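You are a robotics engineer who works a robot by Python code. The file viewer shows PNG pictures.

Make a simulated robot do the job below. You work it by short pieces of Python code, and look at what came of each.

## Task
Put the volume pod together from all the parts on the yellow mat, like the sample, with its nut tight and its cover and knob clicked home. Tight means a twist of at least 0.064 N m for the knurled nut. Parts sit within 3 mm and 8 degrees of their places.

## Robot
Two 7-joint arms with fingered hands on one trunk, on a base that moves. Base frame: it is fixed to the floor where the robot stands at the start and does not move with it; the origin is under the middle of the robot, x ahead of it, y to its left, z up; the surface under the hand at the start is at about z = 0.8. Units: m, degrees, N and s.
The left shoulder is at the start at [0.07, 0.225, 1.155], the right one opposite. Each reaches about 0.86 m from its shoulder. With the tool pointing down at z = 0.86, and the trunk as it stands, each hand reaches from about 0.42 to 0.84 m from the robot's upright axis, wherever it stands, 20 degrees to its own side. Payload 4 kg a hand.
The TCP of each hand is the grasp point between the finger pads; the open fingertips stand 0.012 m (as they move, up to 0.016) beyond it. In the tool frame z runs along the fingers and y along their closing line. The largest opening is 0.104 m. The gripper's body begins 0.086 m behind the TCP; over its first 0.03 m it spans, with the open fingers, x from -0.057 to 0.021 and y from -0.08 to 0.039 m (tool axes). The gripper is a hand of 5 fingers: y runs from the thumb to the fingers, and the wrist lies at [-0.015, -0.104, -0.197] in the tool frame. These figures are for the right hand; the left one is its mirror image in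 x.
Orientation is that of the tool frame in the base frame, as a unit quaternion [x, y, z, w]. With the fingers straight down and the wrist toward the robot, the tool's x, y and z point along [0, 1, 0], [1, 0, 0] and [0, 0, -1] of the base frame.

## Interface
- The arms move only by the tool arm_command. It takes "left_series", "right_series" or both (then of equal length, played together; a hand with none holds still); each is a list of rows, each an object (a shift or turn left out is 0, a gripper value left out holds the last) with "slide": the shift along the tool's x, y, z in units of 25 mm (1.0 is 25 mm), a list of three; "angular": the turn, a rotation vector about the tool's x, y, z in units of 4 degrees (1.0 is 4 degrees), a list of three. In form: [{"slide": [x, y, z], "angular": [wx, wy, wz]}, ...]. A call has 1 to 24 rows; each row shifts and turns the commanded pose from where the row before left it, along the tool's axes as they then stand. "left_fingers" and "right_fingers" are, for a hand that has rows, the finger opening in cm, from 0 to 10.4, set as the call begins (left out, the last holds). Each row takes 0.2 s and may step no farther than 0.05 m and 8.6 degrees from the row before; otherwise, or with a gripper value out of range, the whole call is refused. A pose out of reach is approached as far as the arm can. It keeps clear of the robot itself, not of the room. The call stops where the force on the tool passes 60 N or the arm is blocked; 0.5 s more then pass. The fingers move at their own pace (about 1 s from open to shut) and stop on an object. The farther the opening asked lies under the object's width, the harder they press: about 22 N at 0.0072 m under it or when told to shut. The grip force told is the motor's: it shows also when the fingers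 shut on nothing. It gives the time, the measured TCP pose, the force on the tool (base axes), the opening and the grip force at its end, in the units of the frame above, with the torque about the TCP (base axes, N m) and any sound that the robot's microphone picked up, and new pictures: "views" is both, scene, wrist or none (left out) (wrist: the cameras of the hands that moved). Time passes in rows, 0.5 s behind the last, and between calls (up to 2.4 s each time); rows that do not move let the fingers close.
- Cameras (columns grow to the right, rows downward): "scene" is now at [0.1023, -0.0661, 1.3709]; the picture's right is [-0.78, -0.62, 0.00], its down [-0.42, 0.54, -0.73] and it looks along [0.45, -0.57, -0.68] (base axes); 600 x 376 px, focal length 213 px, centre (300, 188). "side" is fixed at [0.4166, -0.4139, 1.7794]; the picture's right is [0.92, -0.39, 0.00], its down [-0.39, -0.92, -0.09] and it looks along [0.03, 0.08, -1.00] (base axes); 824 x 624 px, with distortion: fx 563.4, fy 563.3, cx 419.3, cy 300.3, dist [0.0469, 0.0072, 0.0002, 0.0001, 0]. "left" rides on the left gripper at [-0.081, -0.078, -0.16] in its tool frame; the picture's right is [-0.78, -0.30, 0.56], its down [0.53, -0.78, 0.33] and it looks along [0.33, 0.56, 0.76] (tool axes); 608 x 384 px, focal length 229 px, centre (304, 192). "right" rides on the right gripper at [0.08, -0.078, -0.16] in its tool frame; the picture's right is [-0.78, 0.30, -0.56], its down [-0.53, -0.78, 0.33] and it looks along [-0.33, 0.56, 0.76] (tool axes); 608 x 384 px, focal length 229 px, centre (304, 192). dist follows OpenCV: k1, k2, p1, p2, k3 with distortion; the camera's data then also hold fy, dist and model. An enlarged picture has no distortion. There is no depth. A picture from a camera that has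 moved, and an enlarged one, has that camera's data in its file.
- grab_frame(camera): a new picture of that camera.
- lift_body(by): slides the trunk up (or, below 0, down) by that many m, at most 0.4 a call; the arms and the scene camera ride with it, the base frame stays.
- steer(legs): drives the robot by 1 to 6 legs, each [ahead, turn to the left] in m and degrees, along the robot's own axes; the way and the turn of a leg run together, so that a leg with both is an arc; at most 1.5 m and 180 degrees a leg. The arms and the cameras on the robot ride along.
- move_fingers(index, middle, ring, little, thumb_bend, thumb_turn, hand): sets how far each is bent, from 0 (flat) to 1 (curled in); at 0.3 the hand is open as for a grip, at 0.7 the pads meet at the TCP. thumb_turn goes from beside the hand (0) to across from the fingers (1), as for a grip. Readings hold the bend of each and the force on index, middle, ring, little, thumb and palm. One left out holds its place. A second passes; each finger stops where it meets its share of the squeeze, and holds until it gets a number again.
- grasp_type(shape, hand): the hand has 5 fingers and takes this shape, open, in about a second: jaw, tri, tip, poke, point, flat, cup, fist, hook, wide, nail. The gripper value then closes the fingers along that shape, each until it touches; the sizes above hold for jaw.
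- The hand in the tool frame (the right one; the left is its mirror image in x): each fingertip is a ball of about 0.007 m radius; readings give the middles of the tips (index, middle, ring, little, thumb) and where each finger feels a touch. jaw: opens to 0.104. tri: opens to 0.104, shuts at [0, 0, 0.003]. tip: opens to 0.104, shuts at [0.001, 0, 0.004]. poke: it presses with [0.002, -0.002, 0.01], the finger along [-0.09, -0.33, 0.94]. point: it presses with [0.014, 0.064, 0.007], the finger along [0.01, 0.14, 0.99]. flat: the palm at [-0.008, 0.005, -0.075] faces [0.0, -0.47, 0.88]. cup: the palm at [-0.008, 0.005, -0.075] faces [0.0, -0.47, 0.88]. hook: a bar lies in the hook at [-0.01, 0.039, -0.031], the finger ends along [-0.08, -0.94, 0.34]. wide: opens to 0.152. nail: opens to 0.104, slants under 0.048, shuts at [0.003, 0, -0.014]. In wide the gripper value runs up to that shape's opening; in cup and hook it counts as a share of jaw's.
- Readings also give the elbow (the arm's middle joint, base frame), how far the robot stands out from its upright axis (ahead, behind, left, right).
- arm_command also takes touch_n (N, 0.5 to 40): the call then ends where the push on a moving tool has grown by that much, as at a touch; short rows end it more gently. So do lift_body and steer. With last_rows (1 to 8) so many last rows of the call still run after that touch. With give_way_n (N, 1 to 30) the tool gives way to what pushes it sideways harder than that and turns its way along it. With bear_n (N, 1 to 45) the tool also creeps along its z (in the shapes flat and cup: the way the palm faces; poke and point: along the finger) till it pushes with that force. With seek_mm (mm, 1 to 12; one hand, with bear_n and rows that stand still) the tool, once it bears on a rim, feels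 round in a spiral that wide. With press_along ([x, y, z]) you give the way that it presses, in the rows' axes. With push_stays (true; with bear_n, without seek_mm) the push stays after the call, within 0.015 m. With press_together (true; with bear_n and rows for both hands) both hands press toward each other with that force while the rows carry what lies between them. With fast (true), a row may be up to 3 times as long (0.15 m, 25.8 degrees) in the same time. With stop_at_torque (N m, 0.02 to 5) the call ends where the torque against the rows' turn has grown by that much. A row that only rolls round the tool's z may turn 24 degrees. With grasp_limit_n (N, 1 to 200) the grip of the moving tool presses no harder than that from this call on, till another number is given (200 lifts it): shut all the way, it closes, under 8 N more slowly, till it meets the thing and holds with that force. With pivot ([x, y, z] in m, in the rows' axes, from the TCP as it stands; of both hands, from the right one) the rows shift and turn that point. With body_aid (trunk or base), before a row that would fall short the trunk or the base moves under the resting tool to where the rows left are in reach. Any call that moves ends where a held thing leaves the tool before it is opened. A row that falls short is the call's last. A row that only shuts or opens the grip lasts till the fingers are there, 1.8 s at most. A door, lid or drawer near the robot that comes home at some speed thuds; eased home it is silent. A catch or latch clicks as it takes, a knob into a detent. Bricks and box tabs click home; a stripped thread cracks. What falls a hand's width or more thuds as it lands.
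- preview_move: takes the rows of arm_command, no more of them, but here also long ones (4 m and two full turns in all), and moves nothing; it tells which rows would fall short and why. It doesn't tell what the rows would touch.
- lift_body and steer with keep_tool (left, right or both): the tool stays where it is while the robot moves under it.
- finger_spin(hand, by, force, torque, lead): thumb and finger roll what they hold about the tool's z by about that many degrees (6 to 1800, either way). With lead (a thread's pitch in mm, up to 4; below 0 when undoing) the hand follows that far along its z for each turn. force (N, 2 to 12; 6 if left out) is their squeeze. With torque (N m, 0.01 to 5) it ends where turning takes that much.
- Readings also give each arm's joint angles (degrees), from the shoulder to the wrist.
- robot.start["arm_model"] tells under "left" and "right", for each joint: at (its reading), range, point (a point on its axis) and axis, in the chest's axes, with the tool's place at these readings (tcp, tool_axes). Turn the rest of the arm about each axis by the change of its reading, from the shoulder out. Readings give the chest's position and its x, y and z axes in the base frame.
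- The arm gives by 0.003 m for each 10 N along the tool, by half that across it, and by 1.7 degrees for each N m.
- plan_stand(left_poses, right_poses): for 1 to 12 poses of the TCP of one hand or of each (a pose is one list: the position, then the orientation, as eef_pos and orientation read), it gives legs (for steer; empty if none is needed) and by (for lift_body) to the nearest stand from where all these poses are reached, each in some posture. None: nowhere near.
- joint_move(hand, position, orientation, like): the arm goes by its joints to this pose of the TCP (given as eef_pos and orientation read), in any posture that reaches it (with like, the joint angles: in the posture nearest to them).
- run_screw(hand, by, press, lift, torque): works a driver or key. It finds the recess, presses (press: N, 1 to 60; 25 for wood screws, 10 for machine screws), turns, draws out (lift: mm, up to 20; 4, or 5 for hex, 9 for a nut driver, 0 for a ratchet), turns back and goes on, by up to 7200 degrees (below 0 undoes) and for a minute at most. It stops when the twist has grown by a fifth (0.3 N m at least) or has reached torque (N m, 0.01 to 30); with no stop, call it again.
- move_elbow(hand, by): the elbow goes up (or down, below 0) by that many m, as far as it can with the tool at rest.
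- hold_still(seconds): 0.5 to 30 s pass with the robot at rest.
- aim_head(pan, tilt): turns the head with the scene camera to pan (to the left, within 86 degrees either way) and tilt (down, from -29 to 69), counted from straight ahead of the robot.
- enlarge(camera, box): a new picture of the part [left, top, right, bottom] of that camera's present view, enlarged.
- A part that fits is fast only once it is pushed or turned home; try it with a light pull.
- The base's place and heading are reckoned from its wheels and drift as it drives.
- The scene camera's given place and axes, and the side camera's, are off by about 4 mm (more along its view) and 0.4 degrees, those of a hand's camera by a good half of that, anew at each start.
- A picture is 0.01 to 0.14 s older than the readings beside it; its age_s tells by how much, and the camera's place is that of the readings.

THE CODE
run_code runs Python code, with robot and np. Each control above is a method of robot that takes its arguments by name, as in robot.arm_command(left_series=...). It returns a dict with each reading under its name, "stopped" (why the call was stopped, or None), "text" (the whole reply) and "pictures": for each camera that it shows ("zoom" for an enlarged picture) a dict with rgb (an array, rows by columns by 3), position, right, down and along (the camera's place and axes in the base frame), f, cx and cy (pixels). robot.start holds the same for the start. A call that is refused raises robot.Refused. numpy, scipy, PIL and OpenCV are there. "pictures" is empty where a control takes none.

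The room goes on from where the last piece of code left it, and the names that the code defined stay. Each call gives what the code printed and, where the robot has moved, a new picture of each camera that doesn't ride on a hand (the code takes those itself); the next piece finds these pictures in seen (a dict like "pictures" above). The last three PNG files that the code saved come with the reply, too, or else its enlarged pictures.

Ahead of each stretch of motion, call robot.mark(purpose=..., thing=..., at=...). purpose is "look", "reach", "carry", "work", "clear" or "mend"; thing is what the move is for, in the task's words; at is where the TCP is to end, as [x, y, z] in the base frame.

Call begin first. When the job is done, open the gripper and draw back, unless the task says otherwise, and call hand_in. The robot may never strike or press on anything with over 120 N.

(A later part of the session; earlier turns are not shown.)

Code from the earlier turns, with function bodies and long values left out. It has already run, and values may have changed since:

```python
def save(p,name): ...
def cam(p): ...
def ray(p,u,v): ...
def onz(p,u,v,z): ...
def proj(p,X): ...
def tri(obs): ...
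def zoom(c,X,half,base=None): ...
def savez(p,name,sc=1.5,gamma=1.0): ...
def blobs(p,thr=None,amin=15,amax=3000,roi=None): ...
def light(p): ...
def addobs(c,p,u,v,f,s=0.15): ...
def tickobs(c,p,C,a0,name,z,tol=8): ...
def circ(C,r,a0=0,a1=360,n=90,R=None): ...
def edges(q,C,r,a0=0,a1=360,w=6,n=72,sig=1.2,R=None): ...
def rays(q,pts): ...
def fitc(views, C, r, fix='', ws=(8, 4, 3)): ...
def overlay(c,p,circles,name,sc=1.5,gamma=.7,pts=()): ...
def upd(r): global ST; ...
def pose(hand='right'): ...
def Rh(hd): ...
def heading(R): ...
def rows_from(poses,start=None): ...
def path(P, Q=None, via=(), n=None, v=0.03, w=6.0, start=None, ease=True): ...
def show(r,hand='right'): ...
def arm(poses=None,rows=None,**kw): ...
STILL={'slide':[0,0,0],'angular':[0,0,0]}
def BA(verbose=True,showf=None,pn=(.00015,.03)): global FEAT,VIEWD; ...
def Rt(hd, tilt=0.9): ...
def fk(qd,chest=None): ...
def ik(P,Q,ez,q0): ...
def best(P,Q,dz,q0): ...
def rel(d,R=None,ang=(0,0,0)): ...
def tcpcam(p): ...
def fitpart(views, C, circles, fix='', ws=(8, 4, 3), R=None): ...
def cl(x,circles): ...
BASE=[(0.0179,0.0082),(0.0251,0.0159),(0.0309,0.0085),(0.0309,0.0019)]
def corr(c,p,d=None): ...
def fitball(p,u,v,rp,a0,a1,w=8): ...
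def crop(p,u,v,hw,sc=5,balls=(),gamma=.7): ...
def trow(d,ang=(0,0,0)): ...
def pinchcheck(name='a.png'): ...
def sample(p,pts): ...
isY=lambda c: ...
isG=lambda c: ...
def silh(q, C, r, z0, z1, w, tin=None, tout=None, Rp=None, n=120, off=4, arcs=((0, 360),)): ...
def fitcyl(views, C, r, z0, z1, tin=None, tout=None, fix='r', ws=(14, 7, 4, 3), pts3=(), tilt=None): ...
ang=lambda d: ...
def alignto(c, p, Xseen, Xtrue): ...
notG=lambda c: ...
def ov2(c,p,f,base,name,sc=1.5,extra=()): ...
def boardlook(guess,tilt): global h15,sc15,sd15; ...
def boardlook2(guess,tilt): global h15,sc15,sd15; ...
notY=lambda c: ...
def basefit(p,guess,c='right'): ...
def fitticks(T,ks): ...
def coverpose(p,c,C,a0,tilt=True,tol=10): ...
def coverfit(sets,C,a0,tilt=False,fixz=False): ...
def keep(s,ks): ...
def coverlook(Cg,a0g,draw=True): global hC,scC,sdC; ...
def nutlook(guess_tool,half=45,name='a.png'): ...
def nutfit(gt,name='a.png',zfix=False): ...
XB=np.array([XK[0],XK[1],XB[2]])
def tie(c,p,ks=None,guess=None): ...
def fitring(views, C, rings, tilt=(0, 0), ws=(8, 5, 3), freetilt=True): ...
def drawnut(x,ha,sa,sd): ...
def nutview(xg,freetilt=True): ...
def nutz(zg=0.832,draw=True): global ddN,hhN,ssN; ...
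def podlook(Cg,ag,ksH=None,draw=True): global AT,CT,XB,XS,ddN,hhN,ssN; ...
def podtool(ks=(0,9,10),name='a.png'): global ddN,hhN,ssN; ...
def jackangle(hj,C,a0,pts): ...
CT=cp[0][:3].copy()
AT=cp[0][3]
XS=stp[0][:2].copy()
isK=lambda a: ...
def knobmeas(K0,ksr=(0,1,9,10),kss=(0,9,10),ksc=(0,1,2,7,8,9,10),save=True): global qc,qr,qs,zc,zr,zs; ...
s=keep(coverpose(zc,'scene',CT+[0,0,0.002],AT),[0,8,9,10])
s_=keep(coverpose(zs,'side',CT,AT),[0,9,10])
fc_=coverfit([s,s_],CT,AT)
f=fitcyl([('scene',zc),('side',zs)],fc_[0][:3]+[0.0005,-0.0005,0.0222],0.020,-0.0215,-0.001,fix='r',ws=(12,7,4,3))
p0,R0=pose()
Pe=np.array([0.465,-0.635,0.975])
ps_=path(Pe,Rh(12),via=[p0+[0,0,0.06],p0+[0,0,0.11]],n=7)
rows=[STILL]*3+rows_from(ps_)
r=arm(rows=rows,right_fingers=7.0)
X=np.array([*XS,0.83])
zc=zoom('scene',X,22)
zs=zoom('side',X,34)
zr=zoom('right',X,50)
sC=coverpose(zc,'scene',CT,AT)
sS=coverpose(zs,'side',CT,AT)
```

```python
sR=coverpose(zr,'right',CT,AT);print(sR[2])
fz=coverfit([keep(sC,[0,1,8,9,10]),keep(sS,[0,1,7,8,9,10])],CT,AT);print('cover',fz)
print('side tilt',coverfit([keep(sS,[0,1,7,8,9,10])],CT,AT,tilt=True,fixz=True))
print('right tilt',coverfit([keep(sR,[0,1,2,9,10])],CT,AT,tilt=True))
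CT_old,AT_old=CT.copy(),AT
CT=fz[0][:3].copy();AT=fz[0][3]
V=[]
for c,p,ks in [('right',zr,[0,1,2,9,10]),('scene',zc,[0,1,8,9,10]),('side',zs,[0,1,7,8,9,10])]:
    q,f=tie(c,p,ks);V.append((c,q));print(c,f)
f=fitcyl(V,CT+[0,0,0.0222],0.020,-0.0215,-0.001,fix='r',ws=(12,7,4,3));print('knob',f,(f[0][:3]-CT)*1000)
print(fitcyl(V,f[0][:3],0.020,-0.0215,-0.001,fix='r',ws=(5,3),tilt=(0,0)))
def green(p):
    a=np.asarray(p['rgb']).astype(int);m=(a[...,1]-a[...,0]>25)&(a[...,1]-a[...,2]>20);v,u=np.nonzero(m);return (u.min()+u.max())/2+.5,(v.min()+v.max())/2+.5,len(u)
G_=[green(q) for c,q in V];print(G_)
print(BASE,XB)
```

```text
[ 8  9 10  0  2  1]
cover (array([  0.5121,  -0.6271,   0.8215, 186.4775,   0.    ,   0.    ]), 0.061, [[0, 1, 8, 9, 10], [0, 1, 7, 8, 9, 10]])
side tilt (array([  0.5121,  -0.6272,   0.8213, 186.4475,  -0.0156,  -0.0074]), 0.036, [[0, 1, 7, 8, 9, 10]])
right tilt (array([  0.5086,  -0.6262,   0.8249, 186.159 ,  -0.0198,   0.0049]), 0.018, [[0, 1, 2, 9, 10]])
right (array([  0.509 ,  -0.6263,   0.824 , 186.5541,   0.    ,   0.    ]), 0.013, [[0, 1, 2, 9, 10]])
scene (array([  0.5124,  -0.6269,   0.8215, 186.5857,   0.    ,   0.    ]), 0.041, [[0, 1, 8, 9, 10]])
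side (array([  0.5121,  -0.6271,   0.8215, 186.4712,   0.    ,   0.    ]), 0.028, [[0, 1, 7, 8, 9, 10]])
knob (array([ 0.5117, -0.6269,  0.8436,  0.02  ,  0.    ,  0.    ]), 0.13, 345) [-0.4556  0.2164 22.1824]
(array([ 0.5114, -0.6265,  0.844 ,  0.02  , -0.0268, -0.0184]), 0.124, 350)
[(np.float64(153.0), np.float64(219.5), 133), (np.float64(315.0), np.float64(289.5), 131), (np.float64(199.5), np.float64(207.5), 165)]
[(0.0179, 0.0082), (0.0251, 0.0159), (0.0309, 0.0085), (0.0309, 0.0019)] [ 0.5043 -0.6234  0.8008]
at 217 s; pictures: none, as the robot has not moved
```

```python
fb=fitcyl(V,[CT[0],CT[1],0.8008+0.0085],0.0309,-0.0066,None,notY,isY,fix='r',ws=(10,6,4,3));print('base',fb,(CT-fb[0][:3])*1000)
Jp,e=tri([(corr(c,q),g[0],g[1]) for (c,q),g in zip(V,G_) if c!='side']);d=Jp-CT
print('jack',d*1000,e,'r',np.hypot(*d[:2])*1000,'ang',np.degrees(np.arctan2(d[1],d[0]))%360,'gap middle',(AT-45)%360)
dk=Jp-f[0][:3];print('jack from knob axis',np.hypot(*dk[:2])*1000,np.degrees(np.arctan2(dk[1],dk[0]))%360)
for (c,q),n,sc in zip(V,['c.png','a.png','b.png'],[1.5,2,1.2]):
    overlay(c,q,[[*CT,0.0285],[CT[0],CT[1],0.8093,0.0309],[CT[0],CT[1],0.8027,0.0309]],n,sc)
```

```text
base (array([ 0.5123, -0.6275,  0.8075,  0.0309,  0.    ,  0.    ]), 0.15, 152) [-0.1275  0.4053 13.9119]
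jack [-21.5207  18.3338  -8.2728] [np.float64(0.11), np.float64(0.11)] r 28.27134536076062 ang 139.57194442732614 gap middle 141.4774874668833
jack from knob axis 27.784561994711076 139.30239187051046
at 217 s; pictures: c.png, a.png, b.png
```

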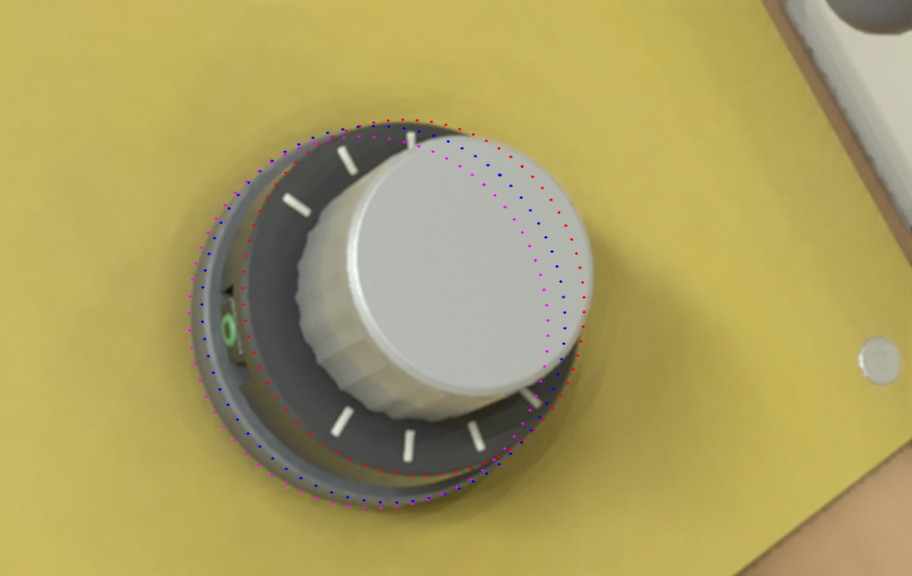

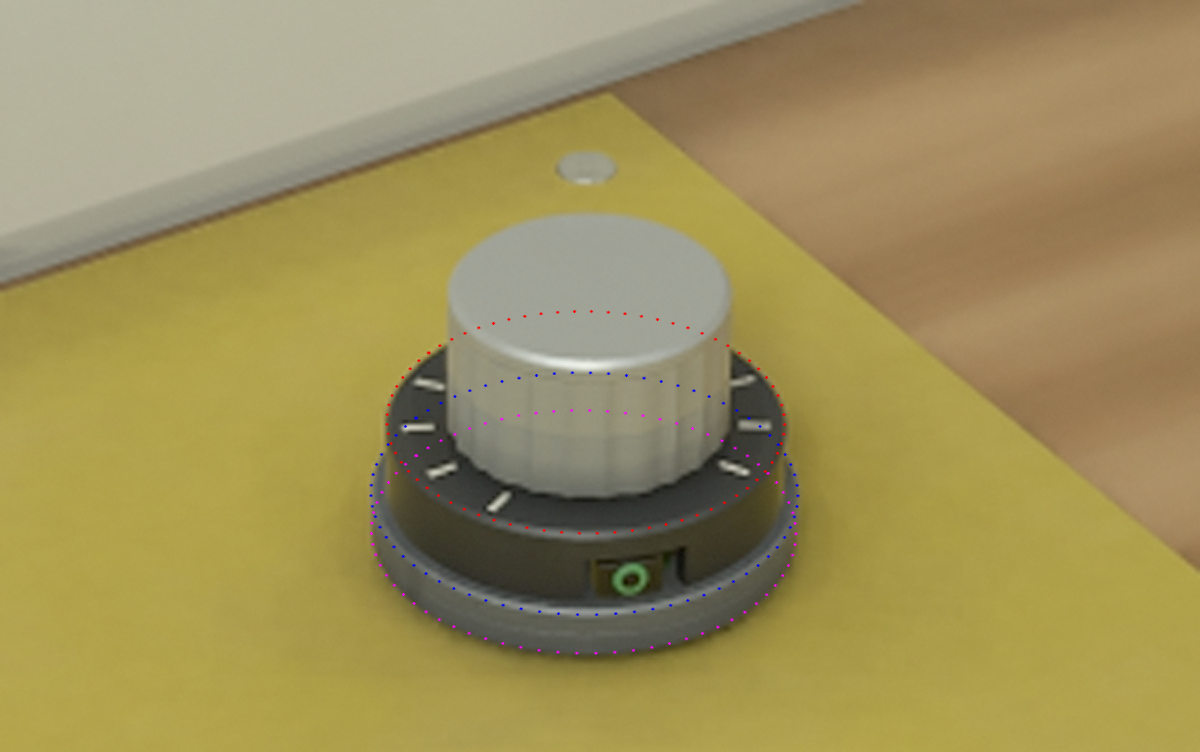

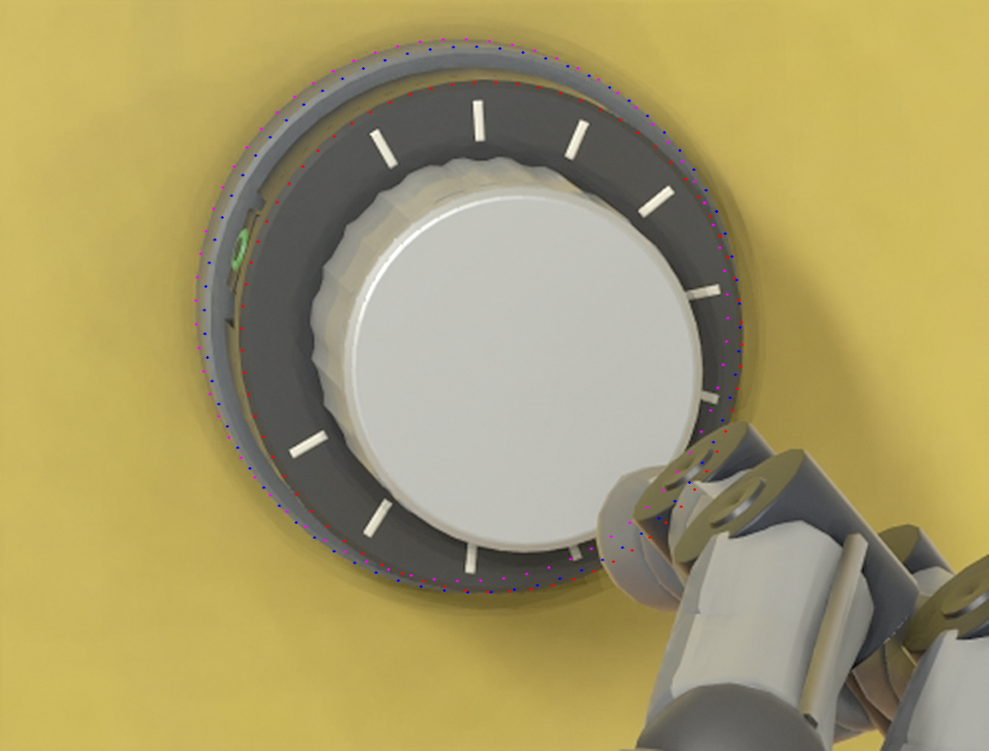

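Request:
hand_in()

```text
Handed in.
```

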